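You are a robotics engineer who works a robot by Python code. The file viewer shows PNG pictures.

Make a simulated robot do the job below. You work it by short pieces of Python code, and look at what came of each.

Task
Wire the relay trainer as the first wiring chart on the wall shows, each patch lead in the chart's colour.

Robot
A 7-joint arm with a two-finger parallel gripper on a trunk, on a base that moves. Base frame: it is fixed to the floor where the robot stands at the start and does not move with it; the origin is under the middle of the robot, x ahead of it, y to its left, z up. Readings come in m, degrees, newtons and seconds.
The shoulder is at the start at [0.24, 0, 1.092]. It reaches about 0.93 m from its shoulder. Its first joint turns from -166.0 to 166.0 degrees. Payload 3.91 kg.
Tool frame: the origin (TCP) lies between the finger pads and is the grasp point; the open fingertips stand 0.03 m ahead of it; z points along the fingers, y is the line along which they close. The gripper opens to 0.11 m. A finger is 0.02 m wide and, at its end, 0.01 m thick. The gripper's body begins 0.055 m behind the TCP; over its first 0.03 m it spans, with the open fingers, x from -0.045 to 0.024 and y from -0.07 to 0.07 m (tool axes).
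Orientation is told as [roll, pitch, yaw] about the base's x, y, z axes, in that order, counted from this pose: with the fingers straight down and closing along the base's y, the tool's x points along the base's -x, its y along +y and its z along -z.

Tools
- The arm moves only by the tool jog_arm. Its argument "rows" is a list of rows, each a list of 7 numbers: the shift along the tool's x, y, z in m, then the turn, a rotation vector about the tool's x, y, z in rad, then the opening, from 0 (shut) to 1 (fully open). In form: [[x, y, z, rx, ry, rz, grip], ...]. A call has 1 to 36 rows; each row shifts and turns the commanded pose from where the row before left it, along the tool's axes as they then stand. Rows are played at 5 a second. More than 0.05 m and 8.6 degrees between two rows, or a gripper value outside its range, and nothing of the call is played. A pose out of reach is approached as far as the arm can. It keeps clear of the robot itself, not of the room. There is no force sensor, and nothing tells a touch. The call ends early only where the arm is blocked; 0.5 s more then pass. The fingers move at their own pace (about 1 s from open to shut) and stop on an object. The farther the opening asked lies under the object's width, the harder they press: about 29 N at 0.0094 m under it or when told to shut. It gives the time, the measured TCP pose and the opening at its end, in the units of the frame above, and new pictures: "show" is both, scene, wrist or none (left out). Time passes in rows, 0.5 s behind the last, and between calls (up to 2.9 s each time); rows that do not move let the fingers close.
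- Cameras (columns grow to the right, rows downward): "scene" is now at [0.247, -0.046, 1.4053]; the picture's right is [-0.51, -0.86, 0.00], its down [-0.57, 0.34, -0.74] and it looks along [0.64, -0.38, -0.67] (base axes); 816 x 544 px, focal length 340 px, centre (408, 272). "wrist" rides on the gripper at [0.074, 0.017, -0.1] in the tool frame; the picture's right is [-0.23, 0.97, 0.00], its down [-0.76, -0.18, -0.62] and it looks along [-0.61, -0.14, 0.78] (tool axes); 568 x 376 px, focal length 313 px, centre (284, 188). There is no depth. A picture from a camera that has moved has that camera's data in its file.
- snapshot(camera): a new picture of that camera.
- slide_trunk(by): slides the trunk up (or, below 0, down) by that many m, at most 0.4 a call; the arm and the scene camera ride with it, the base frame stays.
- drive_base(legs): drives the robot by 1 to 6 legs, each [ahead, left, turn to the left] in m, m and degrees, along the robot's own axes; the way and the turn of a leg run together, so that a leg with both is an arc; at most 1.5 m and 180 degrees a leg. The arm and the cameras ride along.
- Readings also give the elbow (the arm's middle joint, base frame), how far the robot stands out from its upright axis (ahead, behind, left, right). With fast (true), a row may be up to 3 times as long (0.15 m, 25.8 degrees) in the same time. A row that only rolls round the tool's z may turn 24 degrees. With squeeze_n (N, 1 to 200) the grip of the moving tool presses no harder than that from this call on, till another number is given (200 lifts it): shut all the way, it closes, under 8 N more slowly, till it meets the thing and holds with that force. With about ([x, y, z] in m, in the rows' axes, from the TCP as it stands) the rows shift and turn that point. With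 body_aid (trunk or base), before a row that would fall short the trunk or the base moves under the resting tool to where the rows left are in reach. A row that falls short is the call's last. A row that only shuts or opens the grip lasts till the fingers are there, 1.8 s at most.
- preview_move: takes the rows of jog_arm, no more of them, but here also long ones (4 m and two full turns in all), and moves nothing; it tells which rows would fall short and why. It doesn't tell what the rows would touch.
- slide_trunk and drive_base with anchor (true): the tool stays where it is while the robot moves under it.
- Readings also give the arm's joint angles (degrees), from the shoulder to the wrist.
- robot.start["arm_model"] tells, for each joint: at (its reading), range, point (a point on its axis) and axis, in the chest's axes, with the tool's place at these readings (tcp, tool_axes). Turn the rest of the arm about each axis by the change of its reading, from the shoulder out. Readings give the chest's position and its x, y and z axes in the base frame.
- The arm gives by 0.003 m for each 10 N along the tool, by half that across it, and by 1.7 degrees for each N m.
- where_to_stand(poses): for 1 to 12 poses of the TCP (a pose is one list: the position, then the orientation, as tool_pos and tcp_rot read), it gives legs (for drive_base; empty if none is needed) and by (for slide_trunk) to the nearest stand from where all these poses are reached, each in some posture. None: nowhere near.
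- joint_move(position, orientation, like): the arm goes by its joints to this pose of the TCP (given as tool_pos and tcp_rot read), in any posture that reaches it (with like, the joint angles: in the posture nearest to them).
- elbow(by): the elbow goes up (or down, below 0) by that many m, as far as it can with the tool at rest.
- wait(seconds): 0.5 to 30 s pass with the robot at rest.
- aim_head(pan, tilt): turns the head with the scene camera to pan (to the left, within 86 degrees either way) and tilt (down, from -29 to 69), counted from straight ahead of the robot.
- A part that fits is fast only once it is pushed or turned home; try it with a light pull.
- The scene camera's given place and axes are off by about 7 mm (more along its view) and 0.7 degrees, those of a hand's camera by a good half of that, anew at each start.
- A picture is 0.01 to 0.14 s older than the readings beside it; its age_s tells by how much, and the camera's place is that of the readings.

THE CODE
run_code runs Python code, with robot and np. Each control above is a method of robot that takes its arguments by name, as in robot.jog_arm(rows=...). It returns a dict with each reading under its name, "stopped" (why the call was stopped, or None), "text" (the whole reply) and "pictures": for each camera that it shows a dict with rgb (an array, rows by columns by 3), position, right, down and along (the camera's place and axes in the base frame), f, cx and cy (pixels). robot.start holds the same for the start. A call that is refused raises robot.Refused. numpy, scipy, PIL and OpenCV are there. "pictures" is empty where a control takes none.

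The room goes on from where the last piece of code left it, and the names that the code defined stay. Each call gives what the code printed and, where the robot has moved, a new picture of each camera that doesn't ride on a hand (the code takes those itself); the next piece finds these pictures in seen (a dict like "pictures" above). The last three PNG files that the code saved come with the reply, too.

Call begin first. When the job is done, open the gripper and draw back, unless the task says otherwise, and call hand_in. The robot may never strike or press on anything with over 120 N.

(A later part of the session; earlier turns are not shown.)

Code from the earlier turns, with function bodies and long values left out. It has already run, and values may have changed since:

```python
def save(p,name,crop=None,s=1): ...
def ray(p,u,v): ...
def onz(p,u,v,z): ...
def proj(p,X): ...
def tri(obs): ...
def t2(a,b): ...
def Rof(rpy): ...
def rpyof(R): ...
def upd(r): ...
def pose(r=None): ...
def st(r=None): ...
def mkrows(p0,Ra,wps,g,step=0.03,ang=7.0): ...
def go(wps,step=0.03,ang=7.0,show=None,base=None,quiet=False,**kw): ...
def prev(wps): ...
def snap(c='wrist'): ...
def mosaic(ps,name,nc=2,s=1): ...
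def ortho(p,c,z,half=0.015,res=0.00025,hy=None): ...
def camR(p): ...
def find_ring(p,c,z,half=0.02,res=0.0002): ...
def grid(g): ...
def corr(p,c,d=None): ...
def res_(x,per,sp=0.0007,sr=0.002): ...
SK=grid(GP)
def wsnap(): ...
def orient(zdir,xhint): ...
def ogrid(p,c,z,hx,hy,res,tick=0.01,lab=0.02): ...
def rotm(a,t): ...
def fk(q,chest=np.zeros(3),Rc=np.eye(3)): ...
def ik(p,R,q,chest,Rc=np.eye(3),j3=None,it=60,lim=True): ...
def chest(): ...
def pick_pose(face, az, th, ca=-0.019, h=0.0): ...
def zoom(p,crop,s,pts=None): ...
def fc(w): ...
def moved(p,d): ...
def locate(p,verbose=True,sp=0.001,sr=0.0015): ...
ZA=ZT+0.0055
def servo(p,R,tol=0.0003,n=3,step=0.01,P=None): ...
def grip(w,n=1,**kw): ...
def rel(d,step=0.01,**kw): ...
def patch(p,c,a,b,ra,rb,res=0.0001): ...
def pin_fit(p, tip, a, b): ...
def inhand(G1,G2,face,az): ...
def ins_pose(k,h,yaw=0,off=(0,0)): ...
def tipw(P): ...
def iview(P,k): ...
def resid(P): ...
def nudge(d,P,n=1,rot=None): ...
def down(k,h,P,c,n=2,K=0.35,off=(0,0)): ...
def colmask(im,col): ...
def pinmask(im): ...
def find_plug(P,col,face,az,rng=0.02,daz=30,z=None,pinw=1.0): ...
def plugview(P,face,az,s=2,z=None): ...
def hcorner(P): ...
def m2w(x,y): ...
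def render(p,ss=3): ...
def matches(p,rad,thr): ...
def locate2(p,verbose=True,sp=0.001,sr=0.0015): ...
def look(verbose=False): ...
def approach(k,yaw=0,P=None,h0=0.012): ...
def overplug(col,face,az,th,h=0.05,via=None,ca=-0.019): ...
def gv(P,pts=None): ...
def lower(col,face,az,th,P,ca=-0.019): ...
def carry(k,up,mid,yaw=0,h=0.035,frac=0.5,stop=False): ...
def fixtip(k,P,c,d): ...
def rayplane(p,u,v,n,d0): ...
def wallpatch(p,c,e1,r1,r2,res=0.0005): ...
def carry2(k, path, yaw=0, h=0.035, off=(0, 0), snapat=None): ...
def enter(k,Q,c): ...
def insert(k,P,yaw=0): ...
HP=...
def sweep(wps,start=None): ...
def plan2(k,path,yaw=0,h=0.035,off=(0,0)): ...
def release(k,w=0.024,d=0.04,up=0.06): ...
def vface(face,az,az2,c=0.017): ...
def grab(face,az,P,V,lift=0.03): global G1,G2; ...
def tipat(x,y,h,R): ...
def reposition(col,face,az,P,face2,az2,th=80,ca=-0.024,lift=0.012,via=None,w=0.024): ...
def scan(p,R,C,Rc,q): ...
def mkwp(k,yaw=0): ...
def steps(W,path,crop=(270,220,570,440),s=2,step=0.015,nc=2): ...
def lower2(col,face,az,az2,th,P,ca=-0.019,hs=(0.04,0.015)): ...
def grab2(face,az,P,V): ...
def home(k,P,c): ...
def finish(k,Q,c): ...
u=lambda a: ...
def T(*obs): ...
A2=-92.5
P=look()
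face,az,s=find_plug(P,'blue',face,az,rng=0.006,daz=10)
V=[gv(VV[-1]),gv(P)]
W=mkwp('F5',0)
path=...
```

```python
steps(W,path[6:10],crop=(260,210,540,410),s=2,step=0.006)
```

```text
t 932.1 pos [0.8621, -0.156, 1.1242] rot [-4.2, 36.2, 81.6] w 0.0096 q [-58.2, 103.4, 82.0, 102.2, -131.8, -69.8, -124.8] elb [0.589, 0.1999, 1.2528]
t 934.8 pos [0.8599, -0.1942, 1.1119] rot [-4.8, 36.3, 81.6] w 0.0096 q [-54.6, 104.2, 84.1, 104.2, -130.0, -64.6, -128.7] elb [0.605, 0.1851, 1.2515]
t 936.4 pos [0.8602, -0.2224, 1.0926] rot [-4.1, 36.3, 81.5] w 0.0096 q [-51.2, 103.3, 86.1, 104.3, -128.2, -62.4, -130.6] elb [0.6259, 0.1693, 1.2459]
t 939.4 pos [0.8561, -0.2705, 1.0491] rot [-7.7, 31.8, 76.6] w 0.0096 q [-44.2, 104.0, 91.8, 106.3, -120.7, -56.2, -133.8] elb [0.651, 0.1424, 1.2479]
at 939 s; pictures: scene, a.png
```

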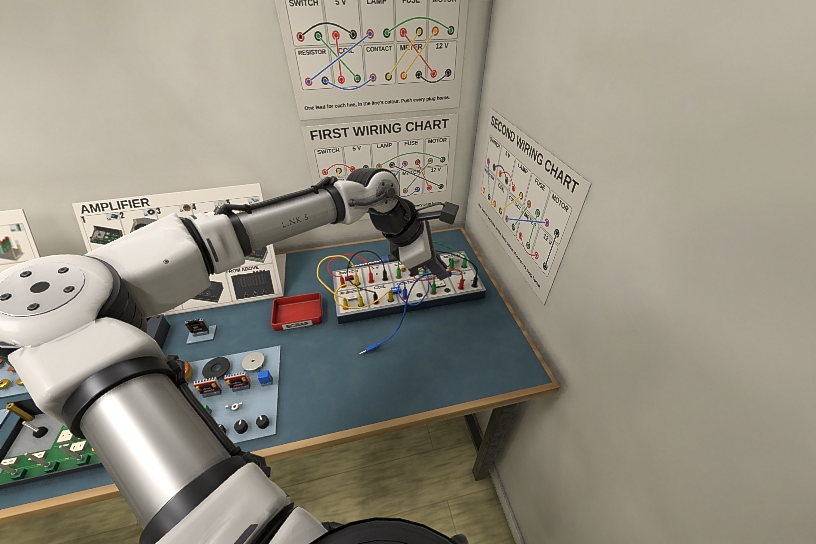

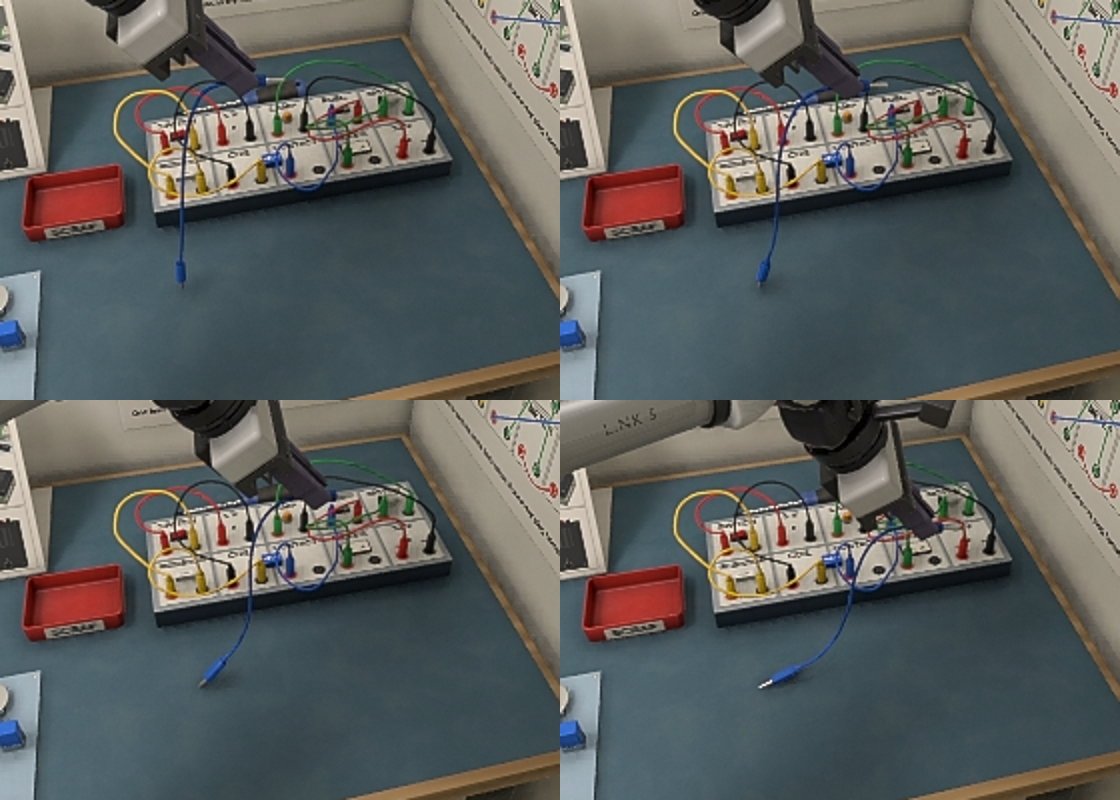

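```python
steps(W,path[10:],crop=(260,210,540,410),s=2,step=0.008)
go([ins_pose('F5',0.025,0)]);B=look(True)
```

```text
t 941.9 pos [0.8668, -0.3114, 0.9848] rot [-14.7, 19.1, 62.7] w 0.0096 q [-33.3, 105.6, 100.8, 104.4, -108.2, -52.6, -130.8] elb [0.6829, 0.0856, 1.2517]
t 943.7 pos [0.8844, -0.3055, 0.9461] rot [-18.5, -14.7, 38.7] w 0.0096 q [-25.2, 108.4, 108.1, 108.8, -78.1, -59.3, -125.6] elb [0.7024, 0.0348, 1.2673]
t 945.4 pos [0.9168, -0.2823, 0.9213] rot [-5.0, -46.4, 7.3] w 0.0096 q [-22.1, 106.7, 117.9, 113.9, -43.2, -66.5, -117.0] elb [0.7103, 0.0204, 1.2483]
t 946.7 pos [0.9599, -0.2771, 0.9109] rot [0.7, -50.0, -0.8] w 0.0096 q [-20.3, 105.0, 121.2, 106.8, -38.6, -62.4, -111.6] elb [0.7165, 0.0157, 1.2372]
10 of 10 features; corr [ 0.39  0.91 -0.84 -1.32  1.2   1.88] sd [0.15 0.26 0.2 ]
at 947 s; pictures: scene, a.png
```

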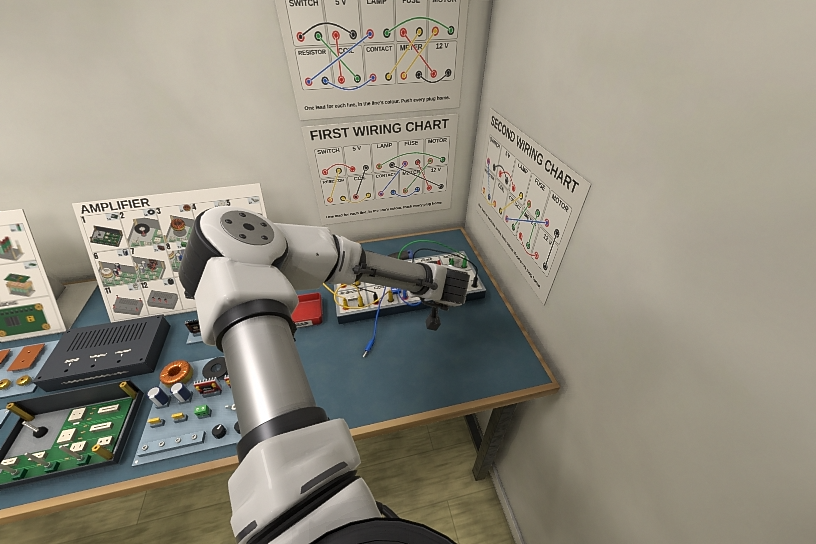

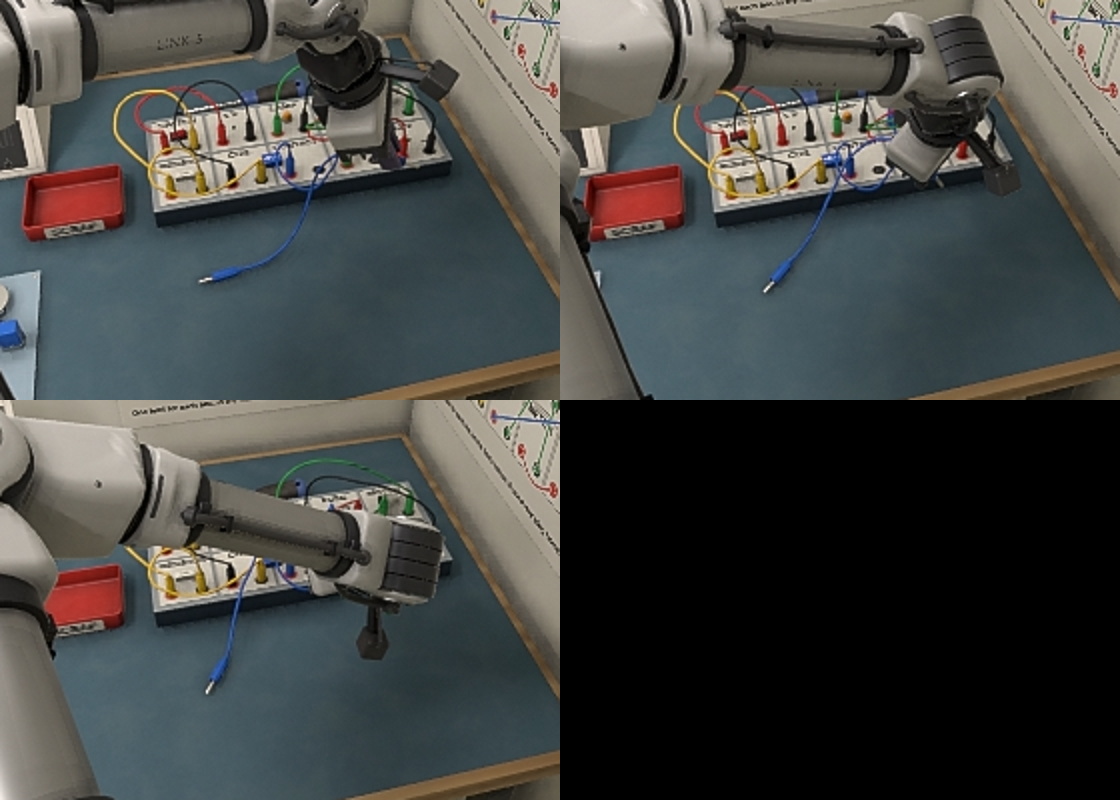

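```python
from PIL import Image
Image.fromarray(B['rgb']).resize((1136,752),Image.LANCZOS).save('b.png')
```

```text
at 947 s; pictures: b.png
```

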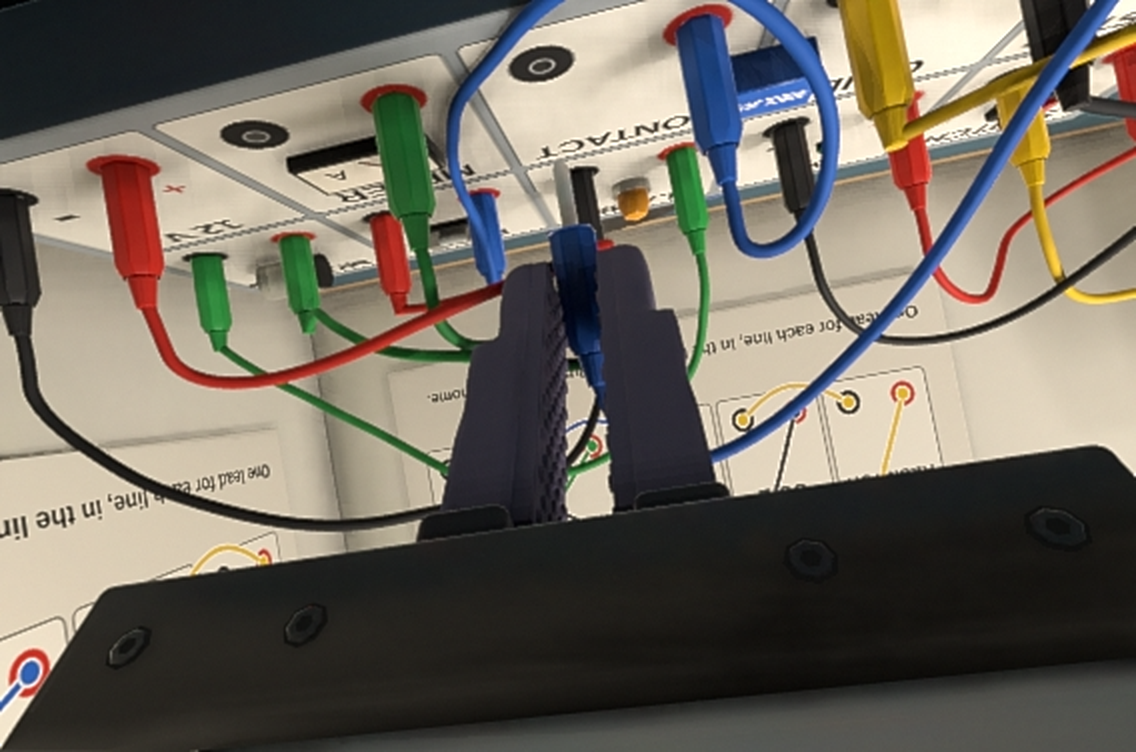

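```python
Q,c,ok=insert('F5',B,0);print(ok)
```

```text
tip at [ 0.03  0.02 12.47] axis [ 0.2  -0.15] 8
h 7.0: tip at [-0.11 -0.1   7.76] cmd [0. 0. 7.] axis [ 0.14 -0.14] 8 rings, w 0.0096
h 3.0: tip at [-0.1  -0.04  3.04] cmd [0. 0. 3.] axis [ 0.13 -0.15] 8 rings, w 0.0096
h -4.0: tip at [ 0.24  0.01 -3.63] cmd [ 0.  0. -4.] axis [ 0.13 -0.07] 7 rings, w 0.0096
h -11.0: tip at [ 0.27 -0.01 -9.38] cmd [  0.   0. -11.] axis [ 0.13 -0.04] 5 rings, w 0.0096
h -17.0: tip at [  0.56  -0.07 -12.15] cmd [  0.   0. -17.] axis [ 0.57 -0.03] 4 rings, w 0.0096
h -21.5: tip at [ -0.22   0.33 -16.48] cmd [  0.    0.  -21.5] axis [ 0.82 -0.24] 1 rings, w 0.0096
h -23.8: tip at [ -0.52   0.68 -17.24] cmd [  0.    0.  -23.8] axis [ 0.84 -0.22] 1 rings, w 0.0096
h -25.8: tip at [  0.85  -0.1  -17.54] cmd [  0.    0.  -25.8] axis [ 1.08 -0.21] 1 rings, w 0.0096
h -27.7: tip at [  0.     0.53 -17.34] cmd [  0.    0.  -27.7] axis [ 1.31 -0.32] 1 rings, w 0.0096
h -18.1: tip at [ -0.2    0.53 -17.08] cmd [  0.     0.   -18.14] axis [ 0.47 -0.23] 1 rings, w 0.0096
home
True
at 955 s; pictures: scene, b.png, c.png
```

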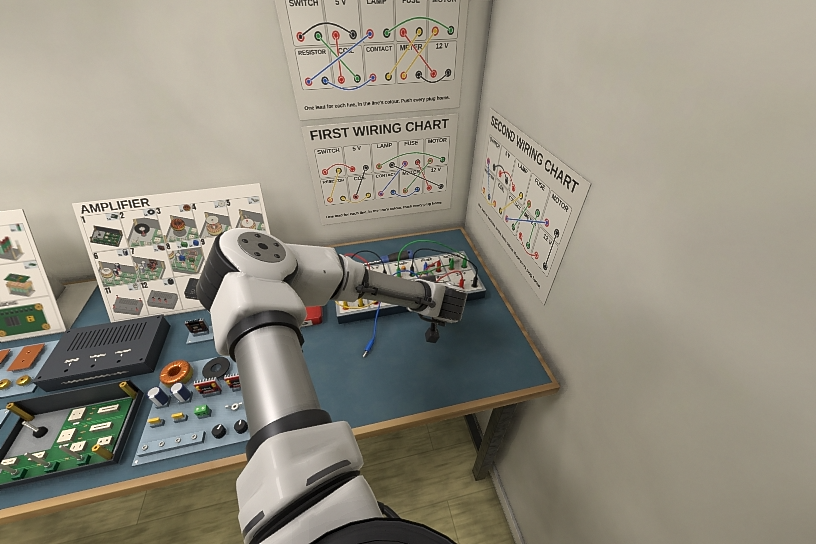

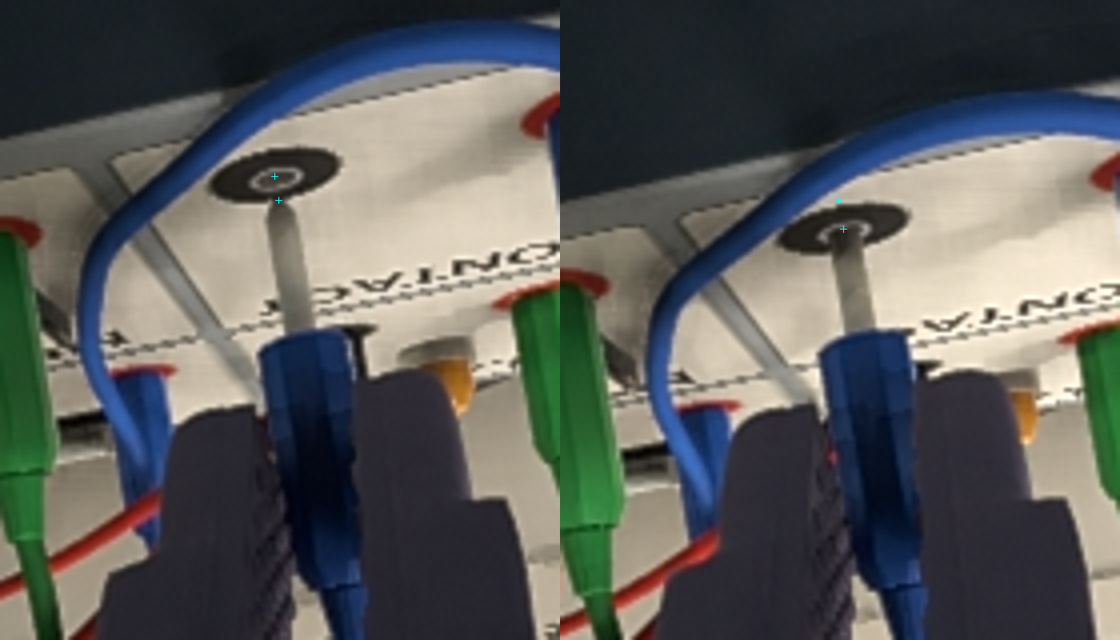

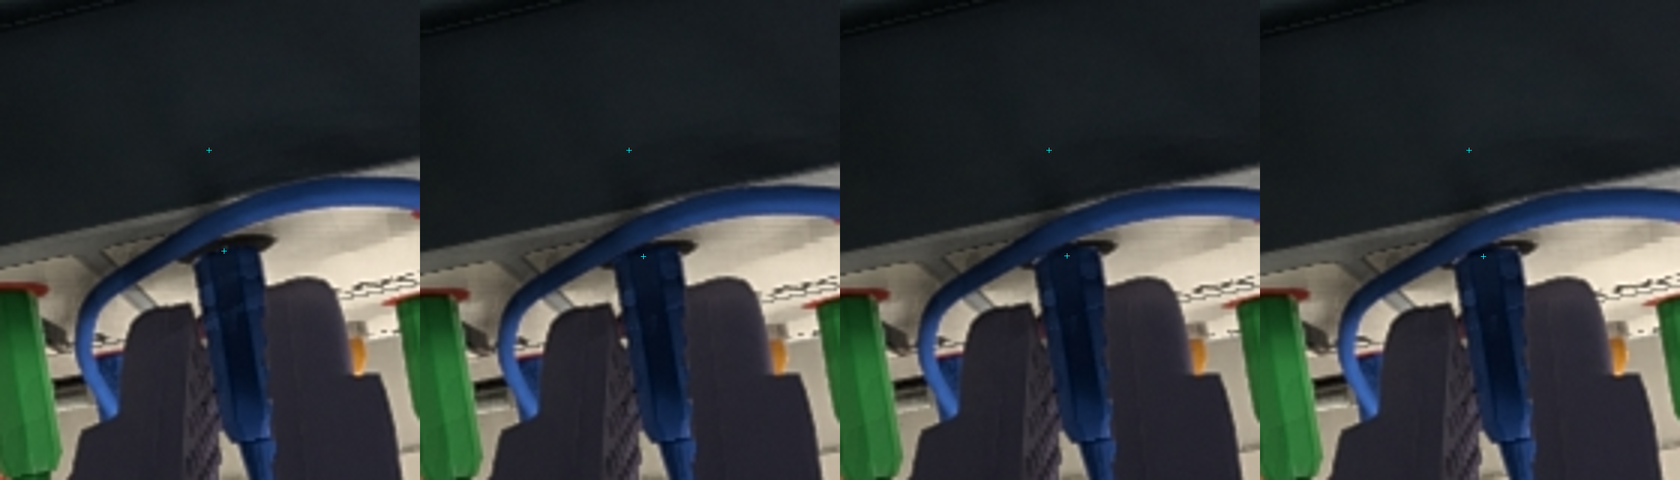

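```python
release('F5',w=0.021)
```

```text
t 958.8 pos [0.9141, -0.2754, 0.9538] rot [-0.6, -50.5, 0.6] w 0.021 q [-25.2, 107.4, 114.2, 117.3, -40.4, -69.6, -111.9] elb [0.7035, 0.0389, 1.2568]
at 959 s; pictures: scene, a.png
```

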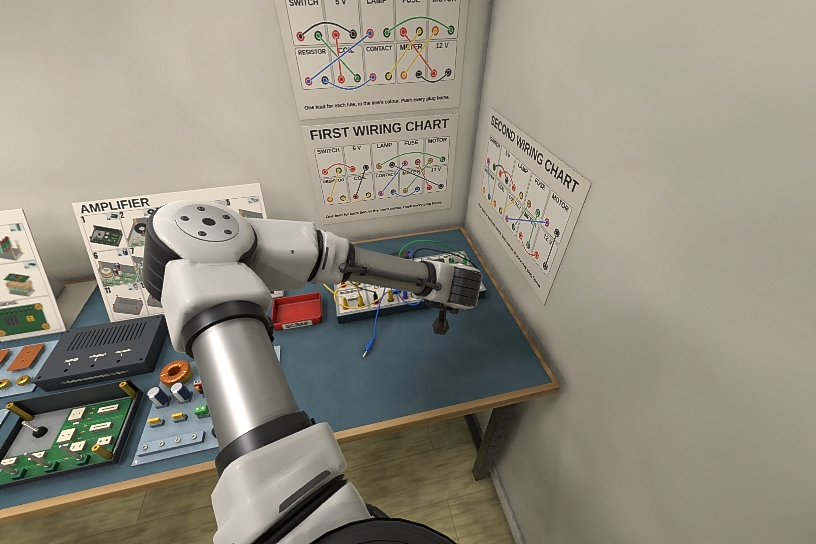

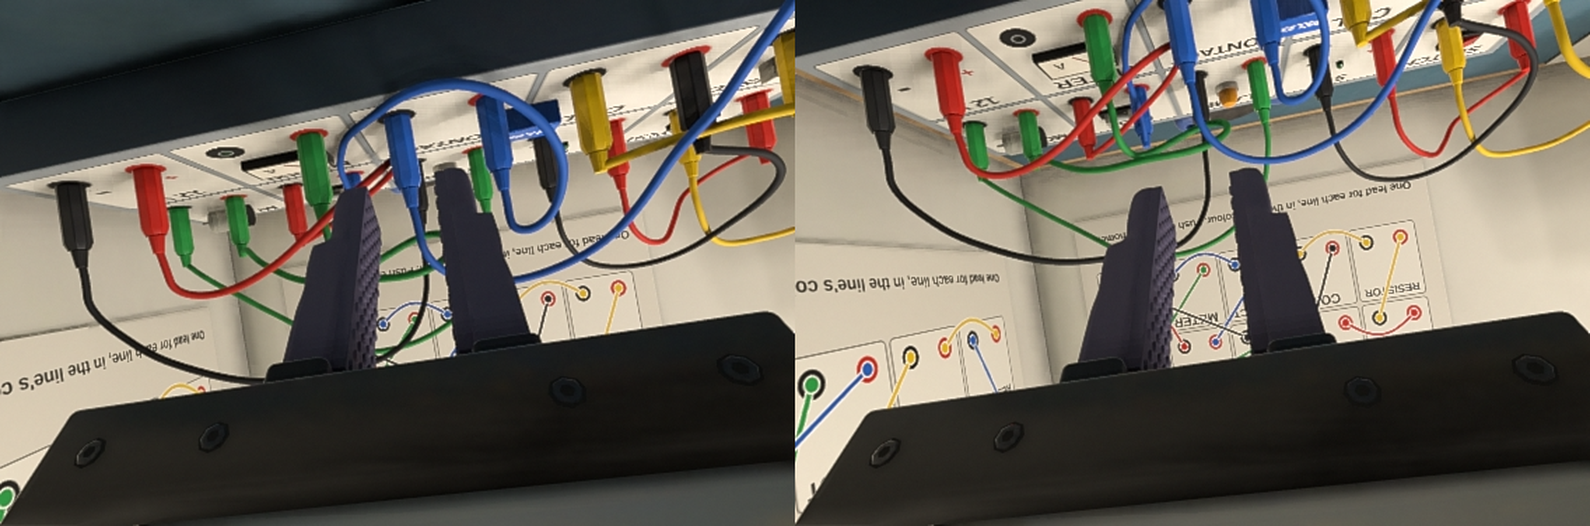

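```python
S=snap('scene')
im=zoom(S,(340,280,440,370),8)
mosaic([im],'a.png')
```

```text
at 959 s; pictures: a.png
```

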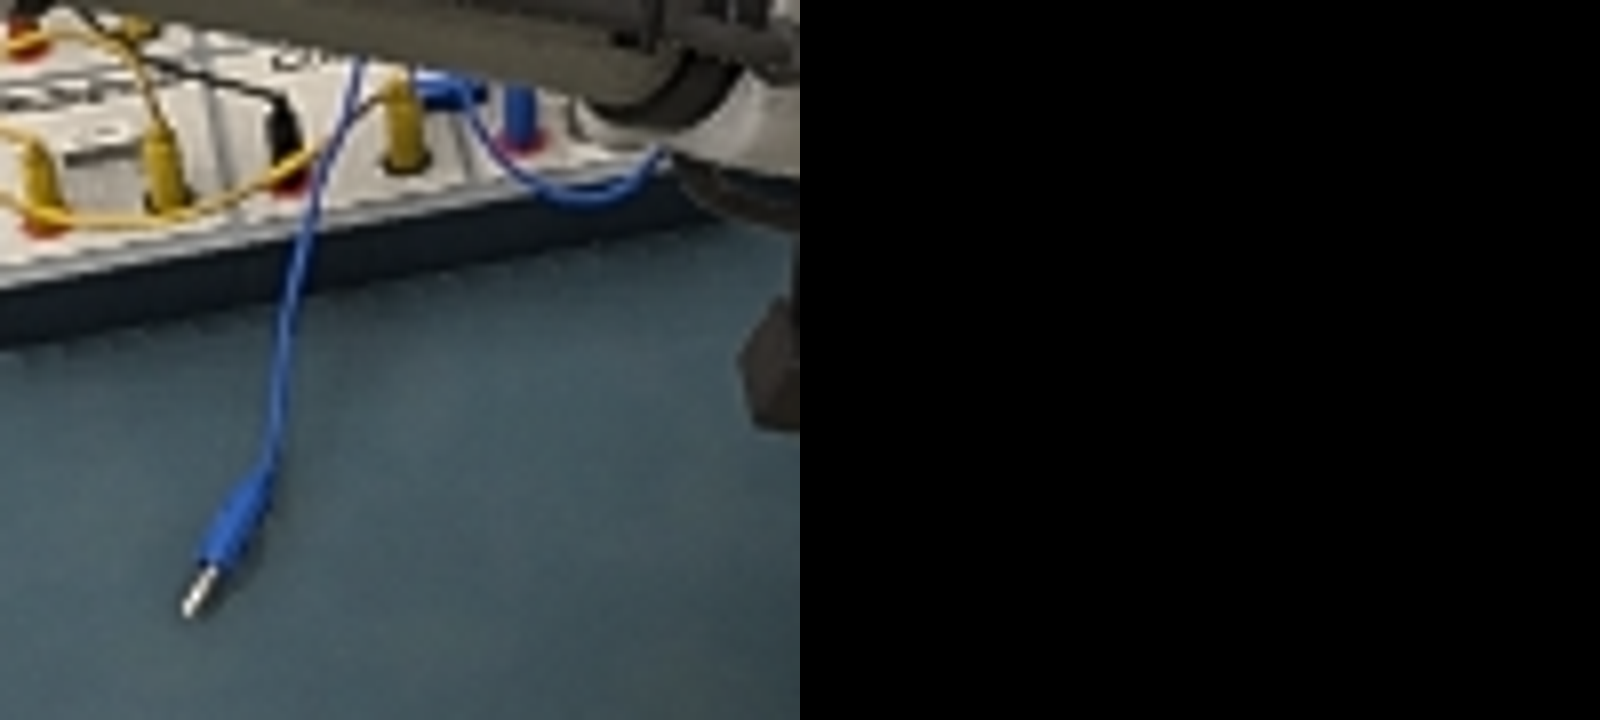

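```python
SC=S
S={'g':0.021/0.11}
upd(robot.wait(seconds=0.5));st()
f=lambda x,y:onz(SC,340+x/8-.5,280+y/8-.5,ZA)
tip=f(188,615);fc=f(212,565);re_=f(265,468)
print(tip,fc,re_,np.degrees(np.arctan2(*(tip-re_)[[1,0]])),np.linalg.norm(tip-re_))
print(HP.round(3))
```

```text
t 959.3 pos [0.9141, -0.2753, 0.9536] rot [-0.6, -50.5, 0.6] w 0.021 q [-25.2, 107.4, 114.3, 117.3, -40.4, -69.7, -112.0] elb [0.7035, 0.0389, 1.2568]
[ 0.8557 -0.1204  0.8067] [ 0.8709 -0.13    0.8067] [ 0.9012 -0.1515  0.8067] 145.69363891552754 0.05501581040333763
[[-0.047 -0.072 -0.055]
 [-0.047 -0.072 -0.11 ]
 [-0.047  0.072 -0.055]
 [-0.047  0.072 -0.11 ]
 [ 0.026 -0.072 -0.055]
 [ 0.026 -0.072 -0.11 ]
 [ 0.026  0.072 -0.055]
 [ 0.026  0.072 -0.11 ]
 [ 0.054 -0.005 -0.127]
 [ 0.054 -0.005 -0.09 ]
 [ 0.054  0.035 -0.127]
 [ 0.054  0.035 -0.09 ]
 [ 0.098 -0.005 -0.127]
 [ 0.098 -0.005 -0.09 ]
 [ 0.098  0.035 -0.127]
 [ 0.098  0.035 -0.09 ]
 [-0.06  -0.06  -0.16 ]
 [-0.06  -0.06  -0.25 ]
 [-0.06   0.06  -0.16 ]
 [-0.06   0.06  -0.25 ]
 [ 0.06  -0.06  -0.16 ]
 [ 0.06  -0.06  -0.25 ]
 [ 0.06   0.06  -0.16 ]
 [ 0.06   0.06  -0.25 ]]
at 959 s; pictures: scene
```

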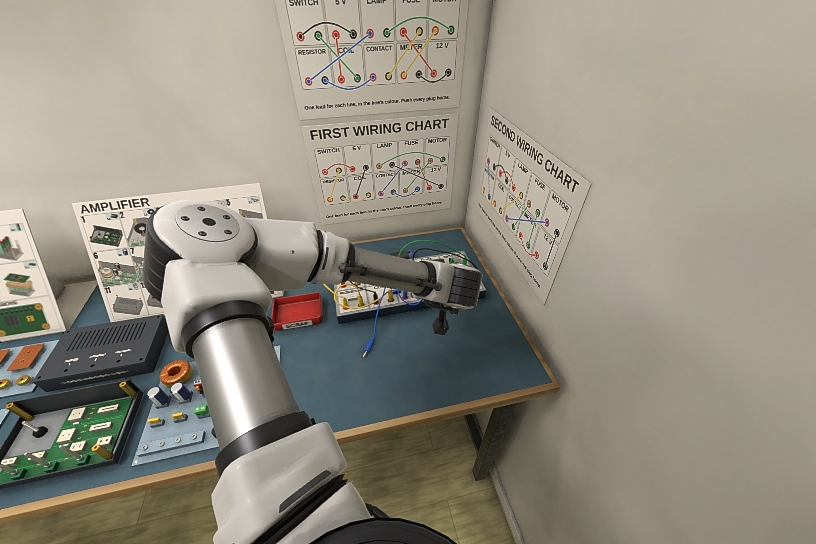

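```python
face0=np.array([0.871,-0.116]);az0=146
via=[([0.88,-0.22,1.0],Rof([0,-15,-15]))]
wps=via+[pick_pose(face0,az0,90,h=0.06,ca=-0.024),pick_pose(face0,az0,90,h=0.0015,ca=-0.024),pick_pose([0.862,-0.125],90,90,h=0.0015,ca=-0.024)]
r=prev(wps)
p,R=wps[2];print((p+HP[:8]@R.T).round(3));print(SK['F0'],SK['F1'])
if 'every row is in reach' in r['text']:
    grip(0.024,1)
    A,face,az=overplug('blue',face0,az0,90,h=0.06,via=via,ca=-0.024)
```

```text
every row is in reach
[[ 0.881 -0.21   0.888]
 [ 0.881 -0.21   0.943]
 [ 0.962 -0.09   0.888]
 [ 0.962 -0.09   0.943]
 [ 0.821 -0.169  0.888]
 [ 0.821 -0.169  0.943]
 [ 0.901 -0.05   0.888]
 [ 0.901 -0.05   0.943]]
[ 0.9893 -0.0862  0.836 ] [ 0.9884 -0.1242  0.836 ]
t 961.5 pos [0.8791, -0.2209, 1.0006] rot [0.0, -15.0, -15.1] w 0.024 q [-38.7, 107.6, 97.1, 109.6, -91.7, -69.1, -57.0] elb [0.6654, 0.1085, 1.2659]
t 963.0 pos [0.8851, -0.1251, 0.8917] rot [0.1, 0.1, -34.0] w 0.024 q [-42.7, 98.4, 107.0, 100.4, -95.4, -71.8, -21.7] elb [0.6625, 0.1384, 1.2044]
no panel features
no rings
plug blue score 1.35 [ 0.8694 -0.1165] 144.5
at 963 s; pictures: scene, a.png
```

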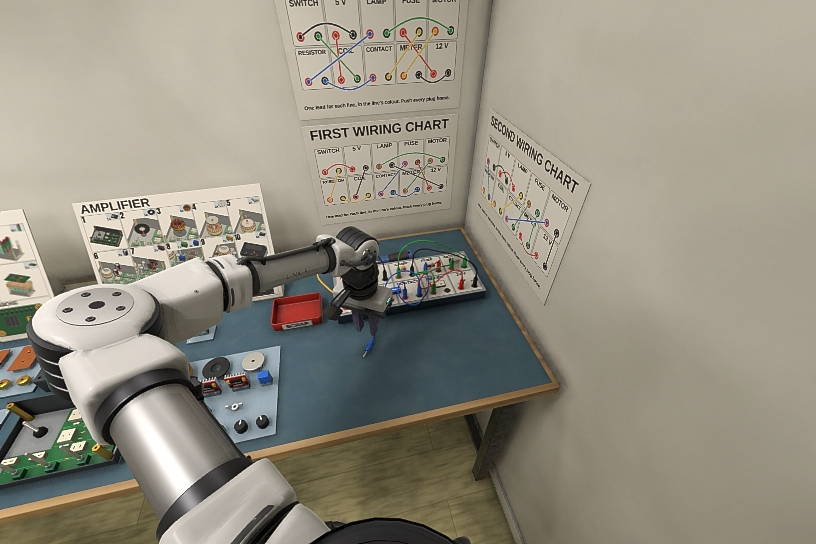

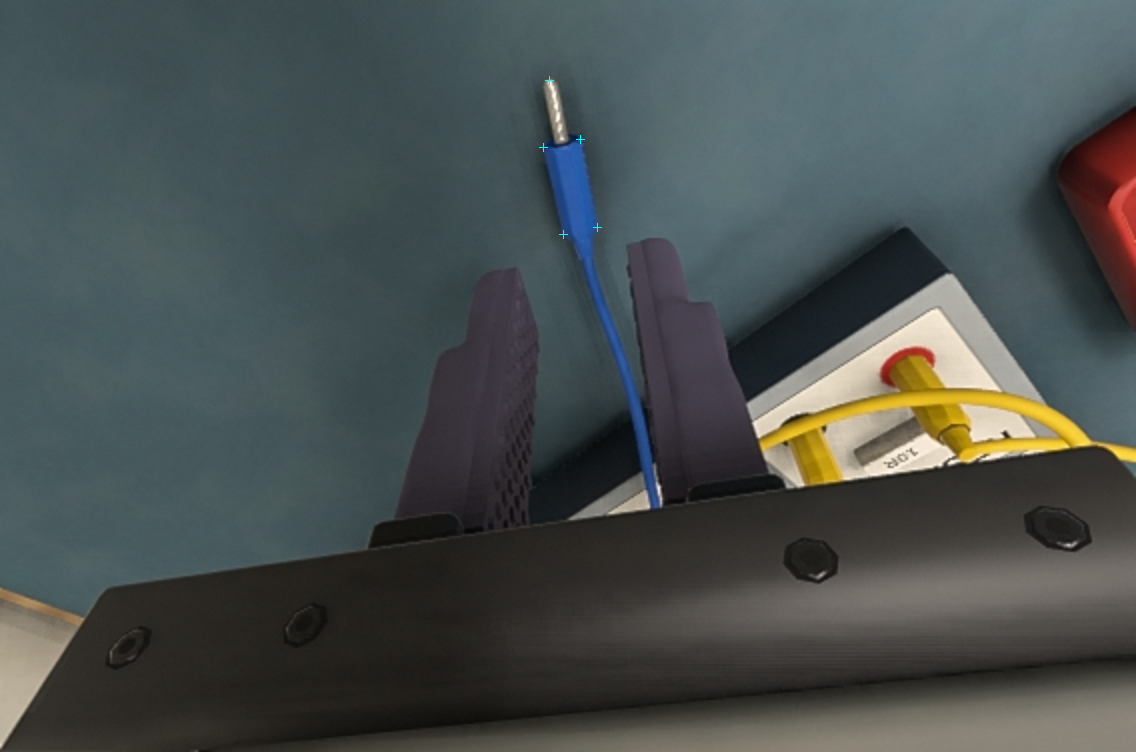

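```python
A,face,az=reposition('blue',face,az,A,[0.862,-0.122],88,th=90,ca=-0.024)
```

```text
t 964.3 pos [0.8798, -0.1238, 0.849] rot [0.1, 0.0, -35.3] w 0.024 q [-42.2, 96.1, 110.4, 100.1, -92.6, -68.9, -21.2] elb [0.6627, 0.1378, 1.1816]
plug blue score 1.27 [ 0.8703 -0.1172] 145.0
width 0.0102
t 969.6 pos [0.8615, -0.1339, 0.8413] rot [0.0, -0.1, -92.0] w 0.0102 q [-42.5, 95.0, 110.7, 103.4, -90.2, -68.7, 32.0] elb [0.6619, 0.1399, 1.1743]
plug blue score 1.31 [ 0.8632 -0.1204] 88.5
at 972 s; pictures: scene, b.png, a.png
```

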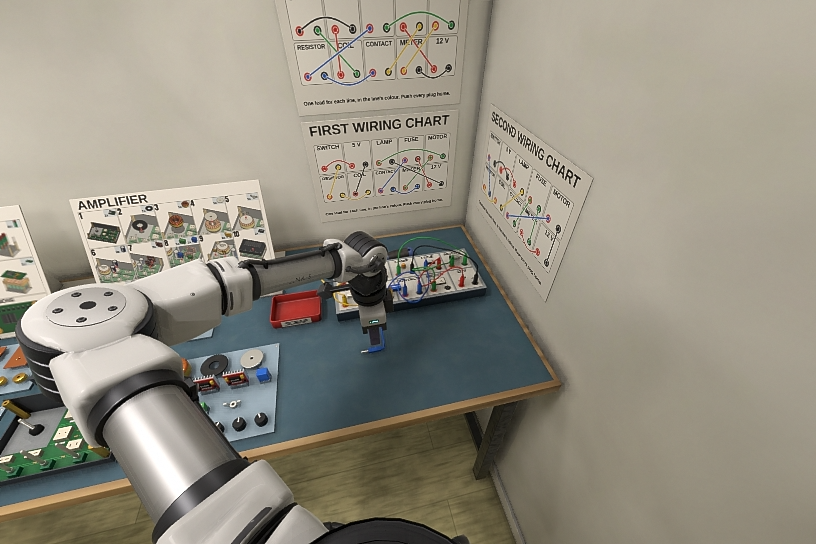

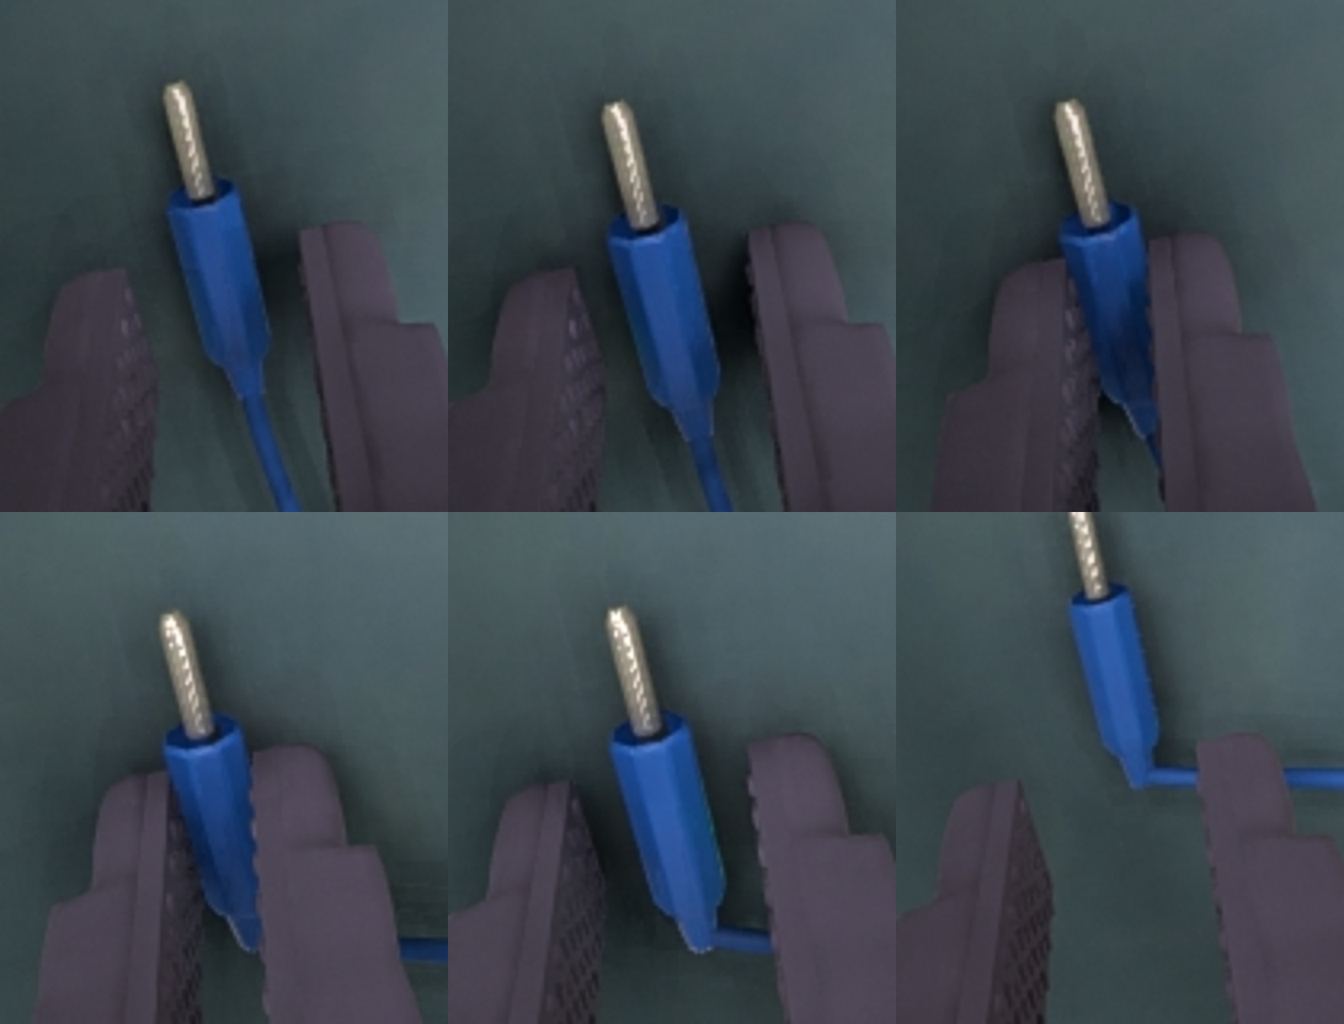

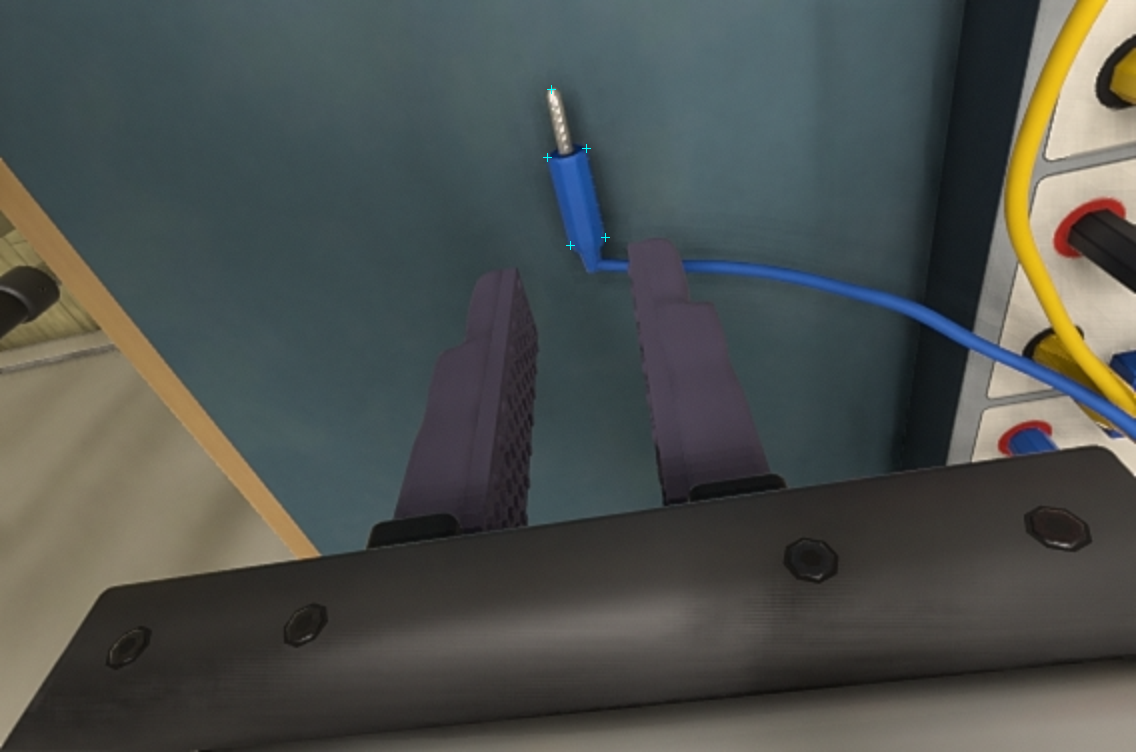

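```python
A2=90
w1=pick_pose(vface(face,az,A2),A2,40,h=0.06);w2=pick_pose(vface(face,az,A2),A2,40,h=0.002)
p,R=w2;print((p+HP[:8]@R.T).round(3))
sweep([w1,w2]);r=prev([w1,w2])
if 'every row is in reach' in r['text']:
    r=go([w1])
    if r['elbow'][2]<1.09: upd(robot.elbow(by=0.08));st()
    A=look(True);face,az,s=find_plug(A,'blue',face,az);save(plugview(A,face,az),'a.png')
```

```text
[[ 0.791 -0.228  0.829]
 [ 0.791 -0.27   0.865]
 [ 0.935 -0.228  0.829]
 [ 0.935 -0.27   0.865]
 [ 0.791 -0.181  0.885]
 [ 0.791 -0.224  0.921]
 [ 0.935 -0.181  0.885]
 [ 0.935 -0.224  0.921]]
max x 0.935 min y -0.386 min z 0.829 max y by poster None
every row is in reach
t 974.4 pos [0.8644, -0.1557, 0.8883] rot [0.4, 50.1, -89.6] w 0.024 q [-11.2, 102.0, 124.9, 90.0, -89.2, -104.0, 16.3] elb [0.7309, -0.0417, 1.2117]
no panel features
no rings
plug blue score 1.30 [ 0.8612 -0.1215] 88.5
at 974 s; pictures: scene, a.png
```

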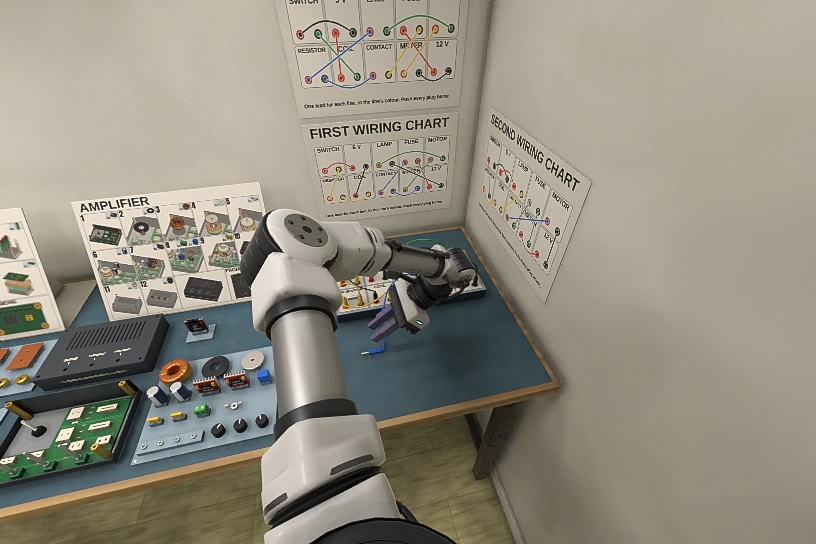

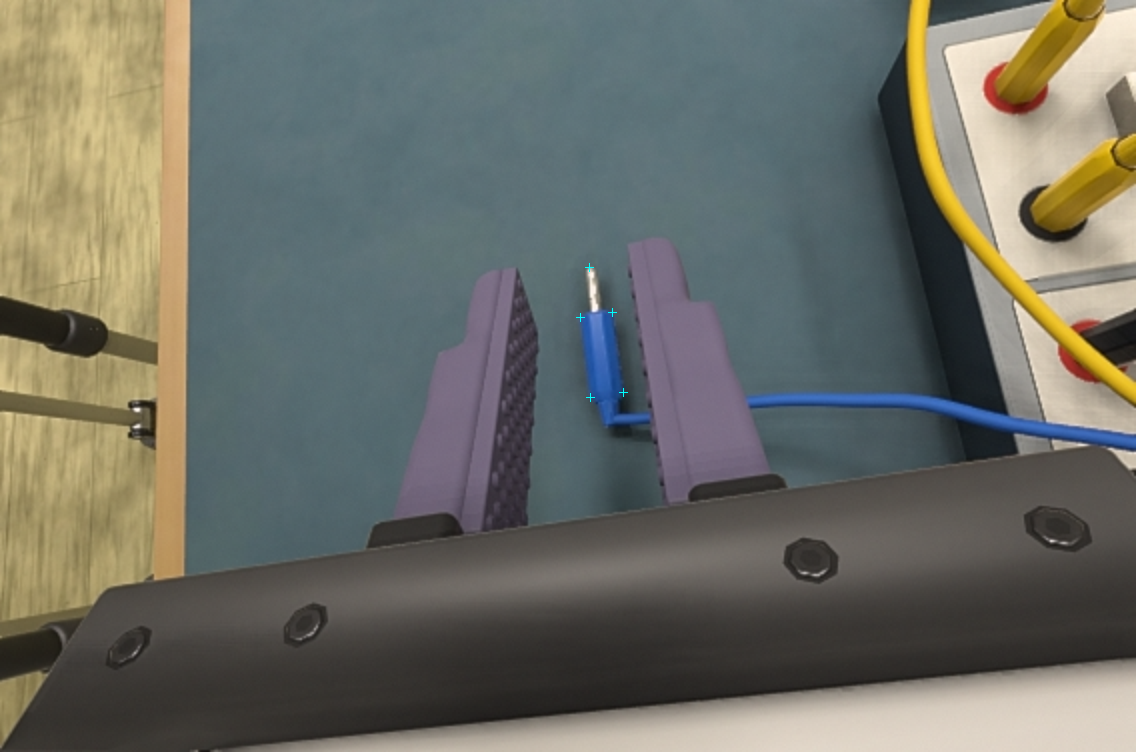

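```python
P,face,az,V=lower2('blue',face,az,A2,40,A);st()
```

```text
t 975.4 pos [0.8613, -0.157, 0.8681] rot [-0.3, 50.2, -90.2] w 0.024 q [-10.2, 101.1, 126.6, 89.2, -89.5, -102.6, 16.0] elb [0.7335, -0.0459, 1.2006]
plug blue score 1.30 [ 0.8625 -0.1206] 88.5
t 976.5 pos [0.8612, -0.1566, 0.8422] rot [0.1, 49.7, -89.7] w 0.024 q [-9.3, 98.0, 128.2, 87.2, -87.8, -100.5, 15.1] elb [0.7344, -0.0499, 1.1854]
plug blue score 1.26 [ 0.8616 -0.1191] 88.5
plug blue score 1.25 [ 0.8627 -0.119 ] 88.5
corner height 4.46 0
t 977.6 pos [0.862, -0.1575, 0.8312] rot [0.3, 50.2, -90.1] w 0.024 q [-8.8, 96.8, 128.9, 86.4, -86.6, -100.2, 15.1] elb [0.7356, -0.0526, 1.1787]
at 978 s; pictures: scene, a.png
```

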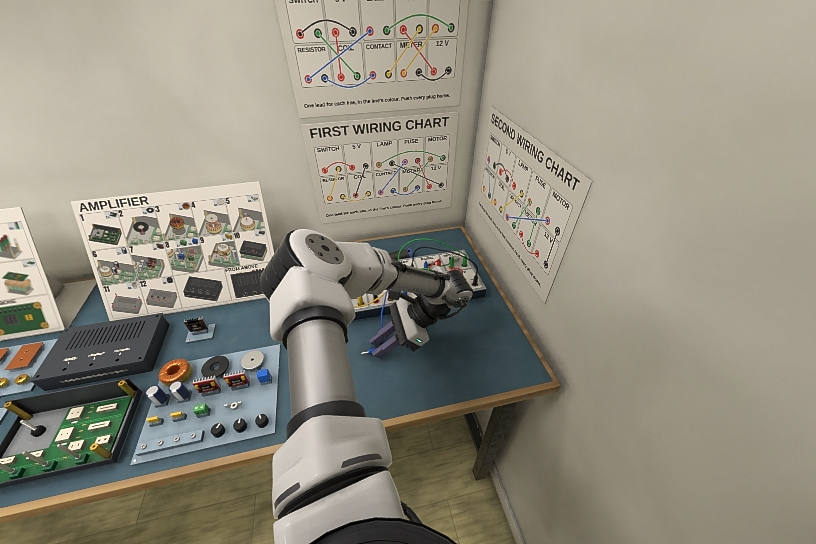

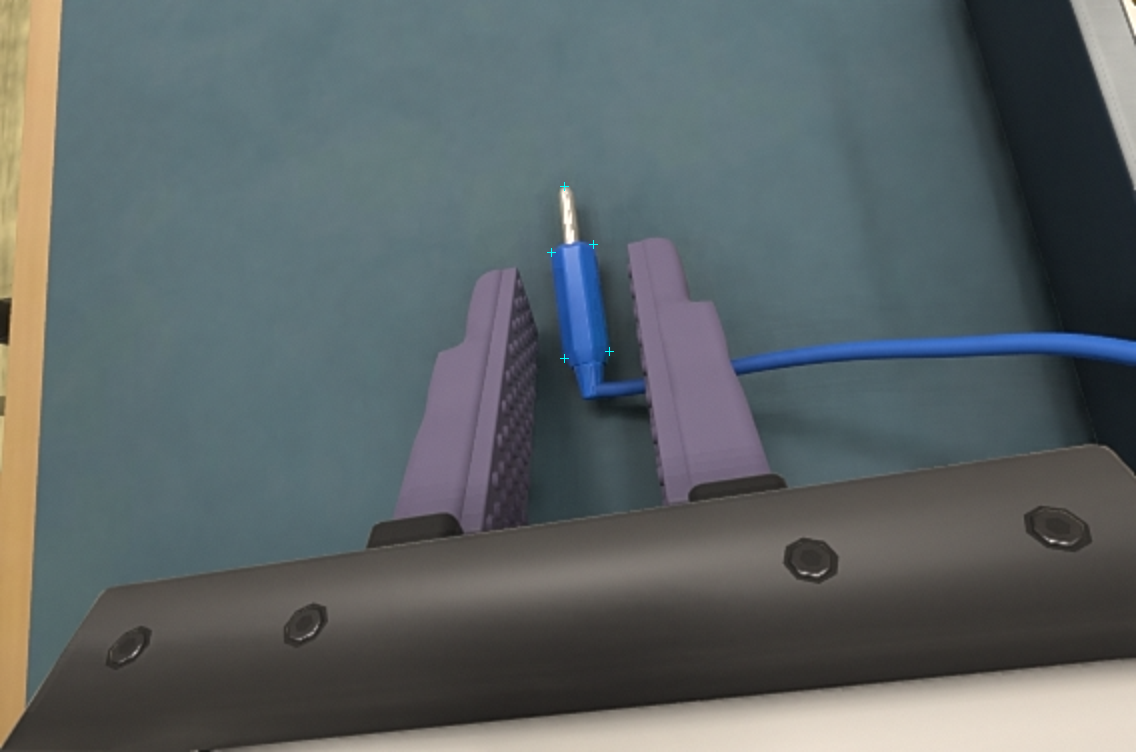

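```python
nudge([0,0,-0.0015],P,1);P=look();print(hcorner(P))
grab2(vface(face,az,A2),A2,P,V)
```

```text
0.0012655462035261467
pinch 0.0102 2.66
no panel features
no rings
grip 0.0098 corner 2.46 2.09 sd 0.7
in hand [0.0155 0.0009 0.0553] [ 0.6383 -0.      0.7698] {'da': np.float64(-2.35), 'db': np.float64(-1.67), 'ang': np.float64(-2.0), 'width': np.float64(2.9)} px [282.9934  91.7586]
in hand [0.0156 0.0009 0.0554] [ 0.6383 -0.      0.7698] {'da': np.float64(-2.25), 'db': np.float64(-1.75), 'ang': np.float64(-2.5), 'width': np.float64(3.2)} px [283.027   91.5684]
re-seat
t 985.4 pos [0.8633, -0.1562, 0.8302] rot [0.3, 50.2, -89.8] w 0.0098 q [-8.8, 96.7, 128.7, 86.1, -86.6, -100.5, 15.2] elb [0.7354, -0.0528, 1.1753]
pinch 0.0106 -1.34
no panel features
no rings
grip 0.0098 corner -0.98 -0.37 sd 0.7
in hand [0.0177 0.0007 0.0543] [0.6358 0.     0.7719] {'da': np.float64(-0.15), 'db': np.float64(-0.43), 'ang': np.float64(-1.3), 'width': np.float64(3.0)} px [281.7218  88.504 ]
in hand [0.0177 0.0008 0.0544] [0.6358 0.     0.7719] {'da': np.float64(-0.15), 'db': np.float64(-0.54), 'ang': np.float64(-1.6), 'width': np.float64(3.2)} px [281.8644  88.4726]
t 988.9 pos [0.8612, -0.1552, 0.8526] rot [0.5, 49.8, -89.9] w 0.0098 q [-10.0, 99.0, 127.5, 88.4, -87.5, -101.3, 15.2] elb [0.7332, -0.044, 1.1917]
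at 989 s; pictures: scene, b.png
```

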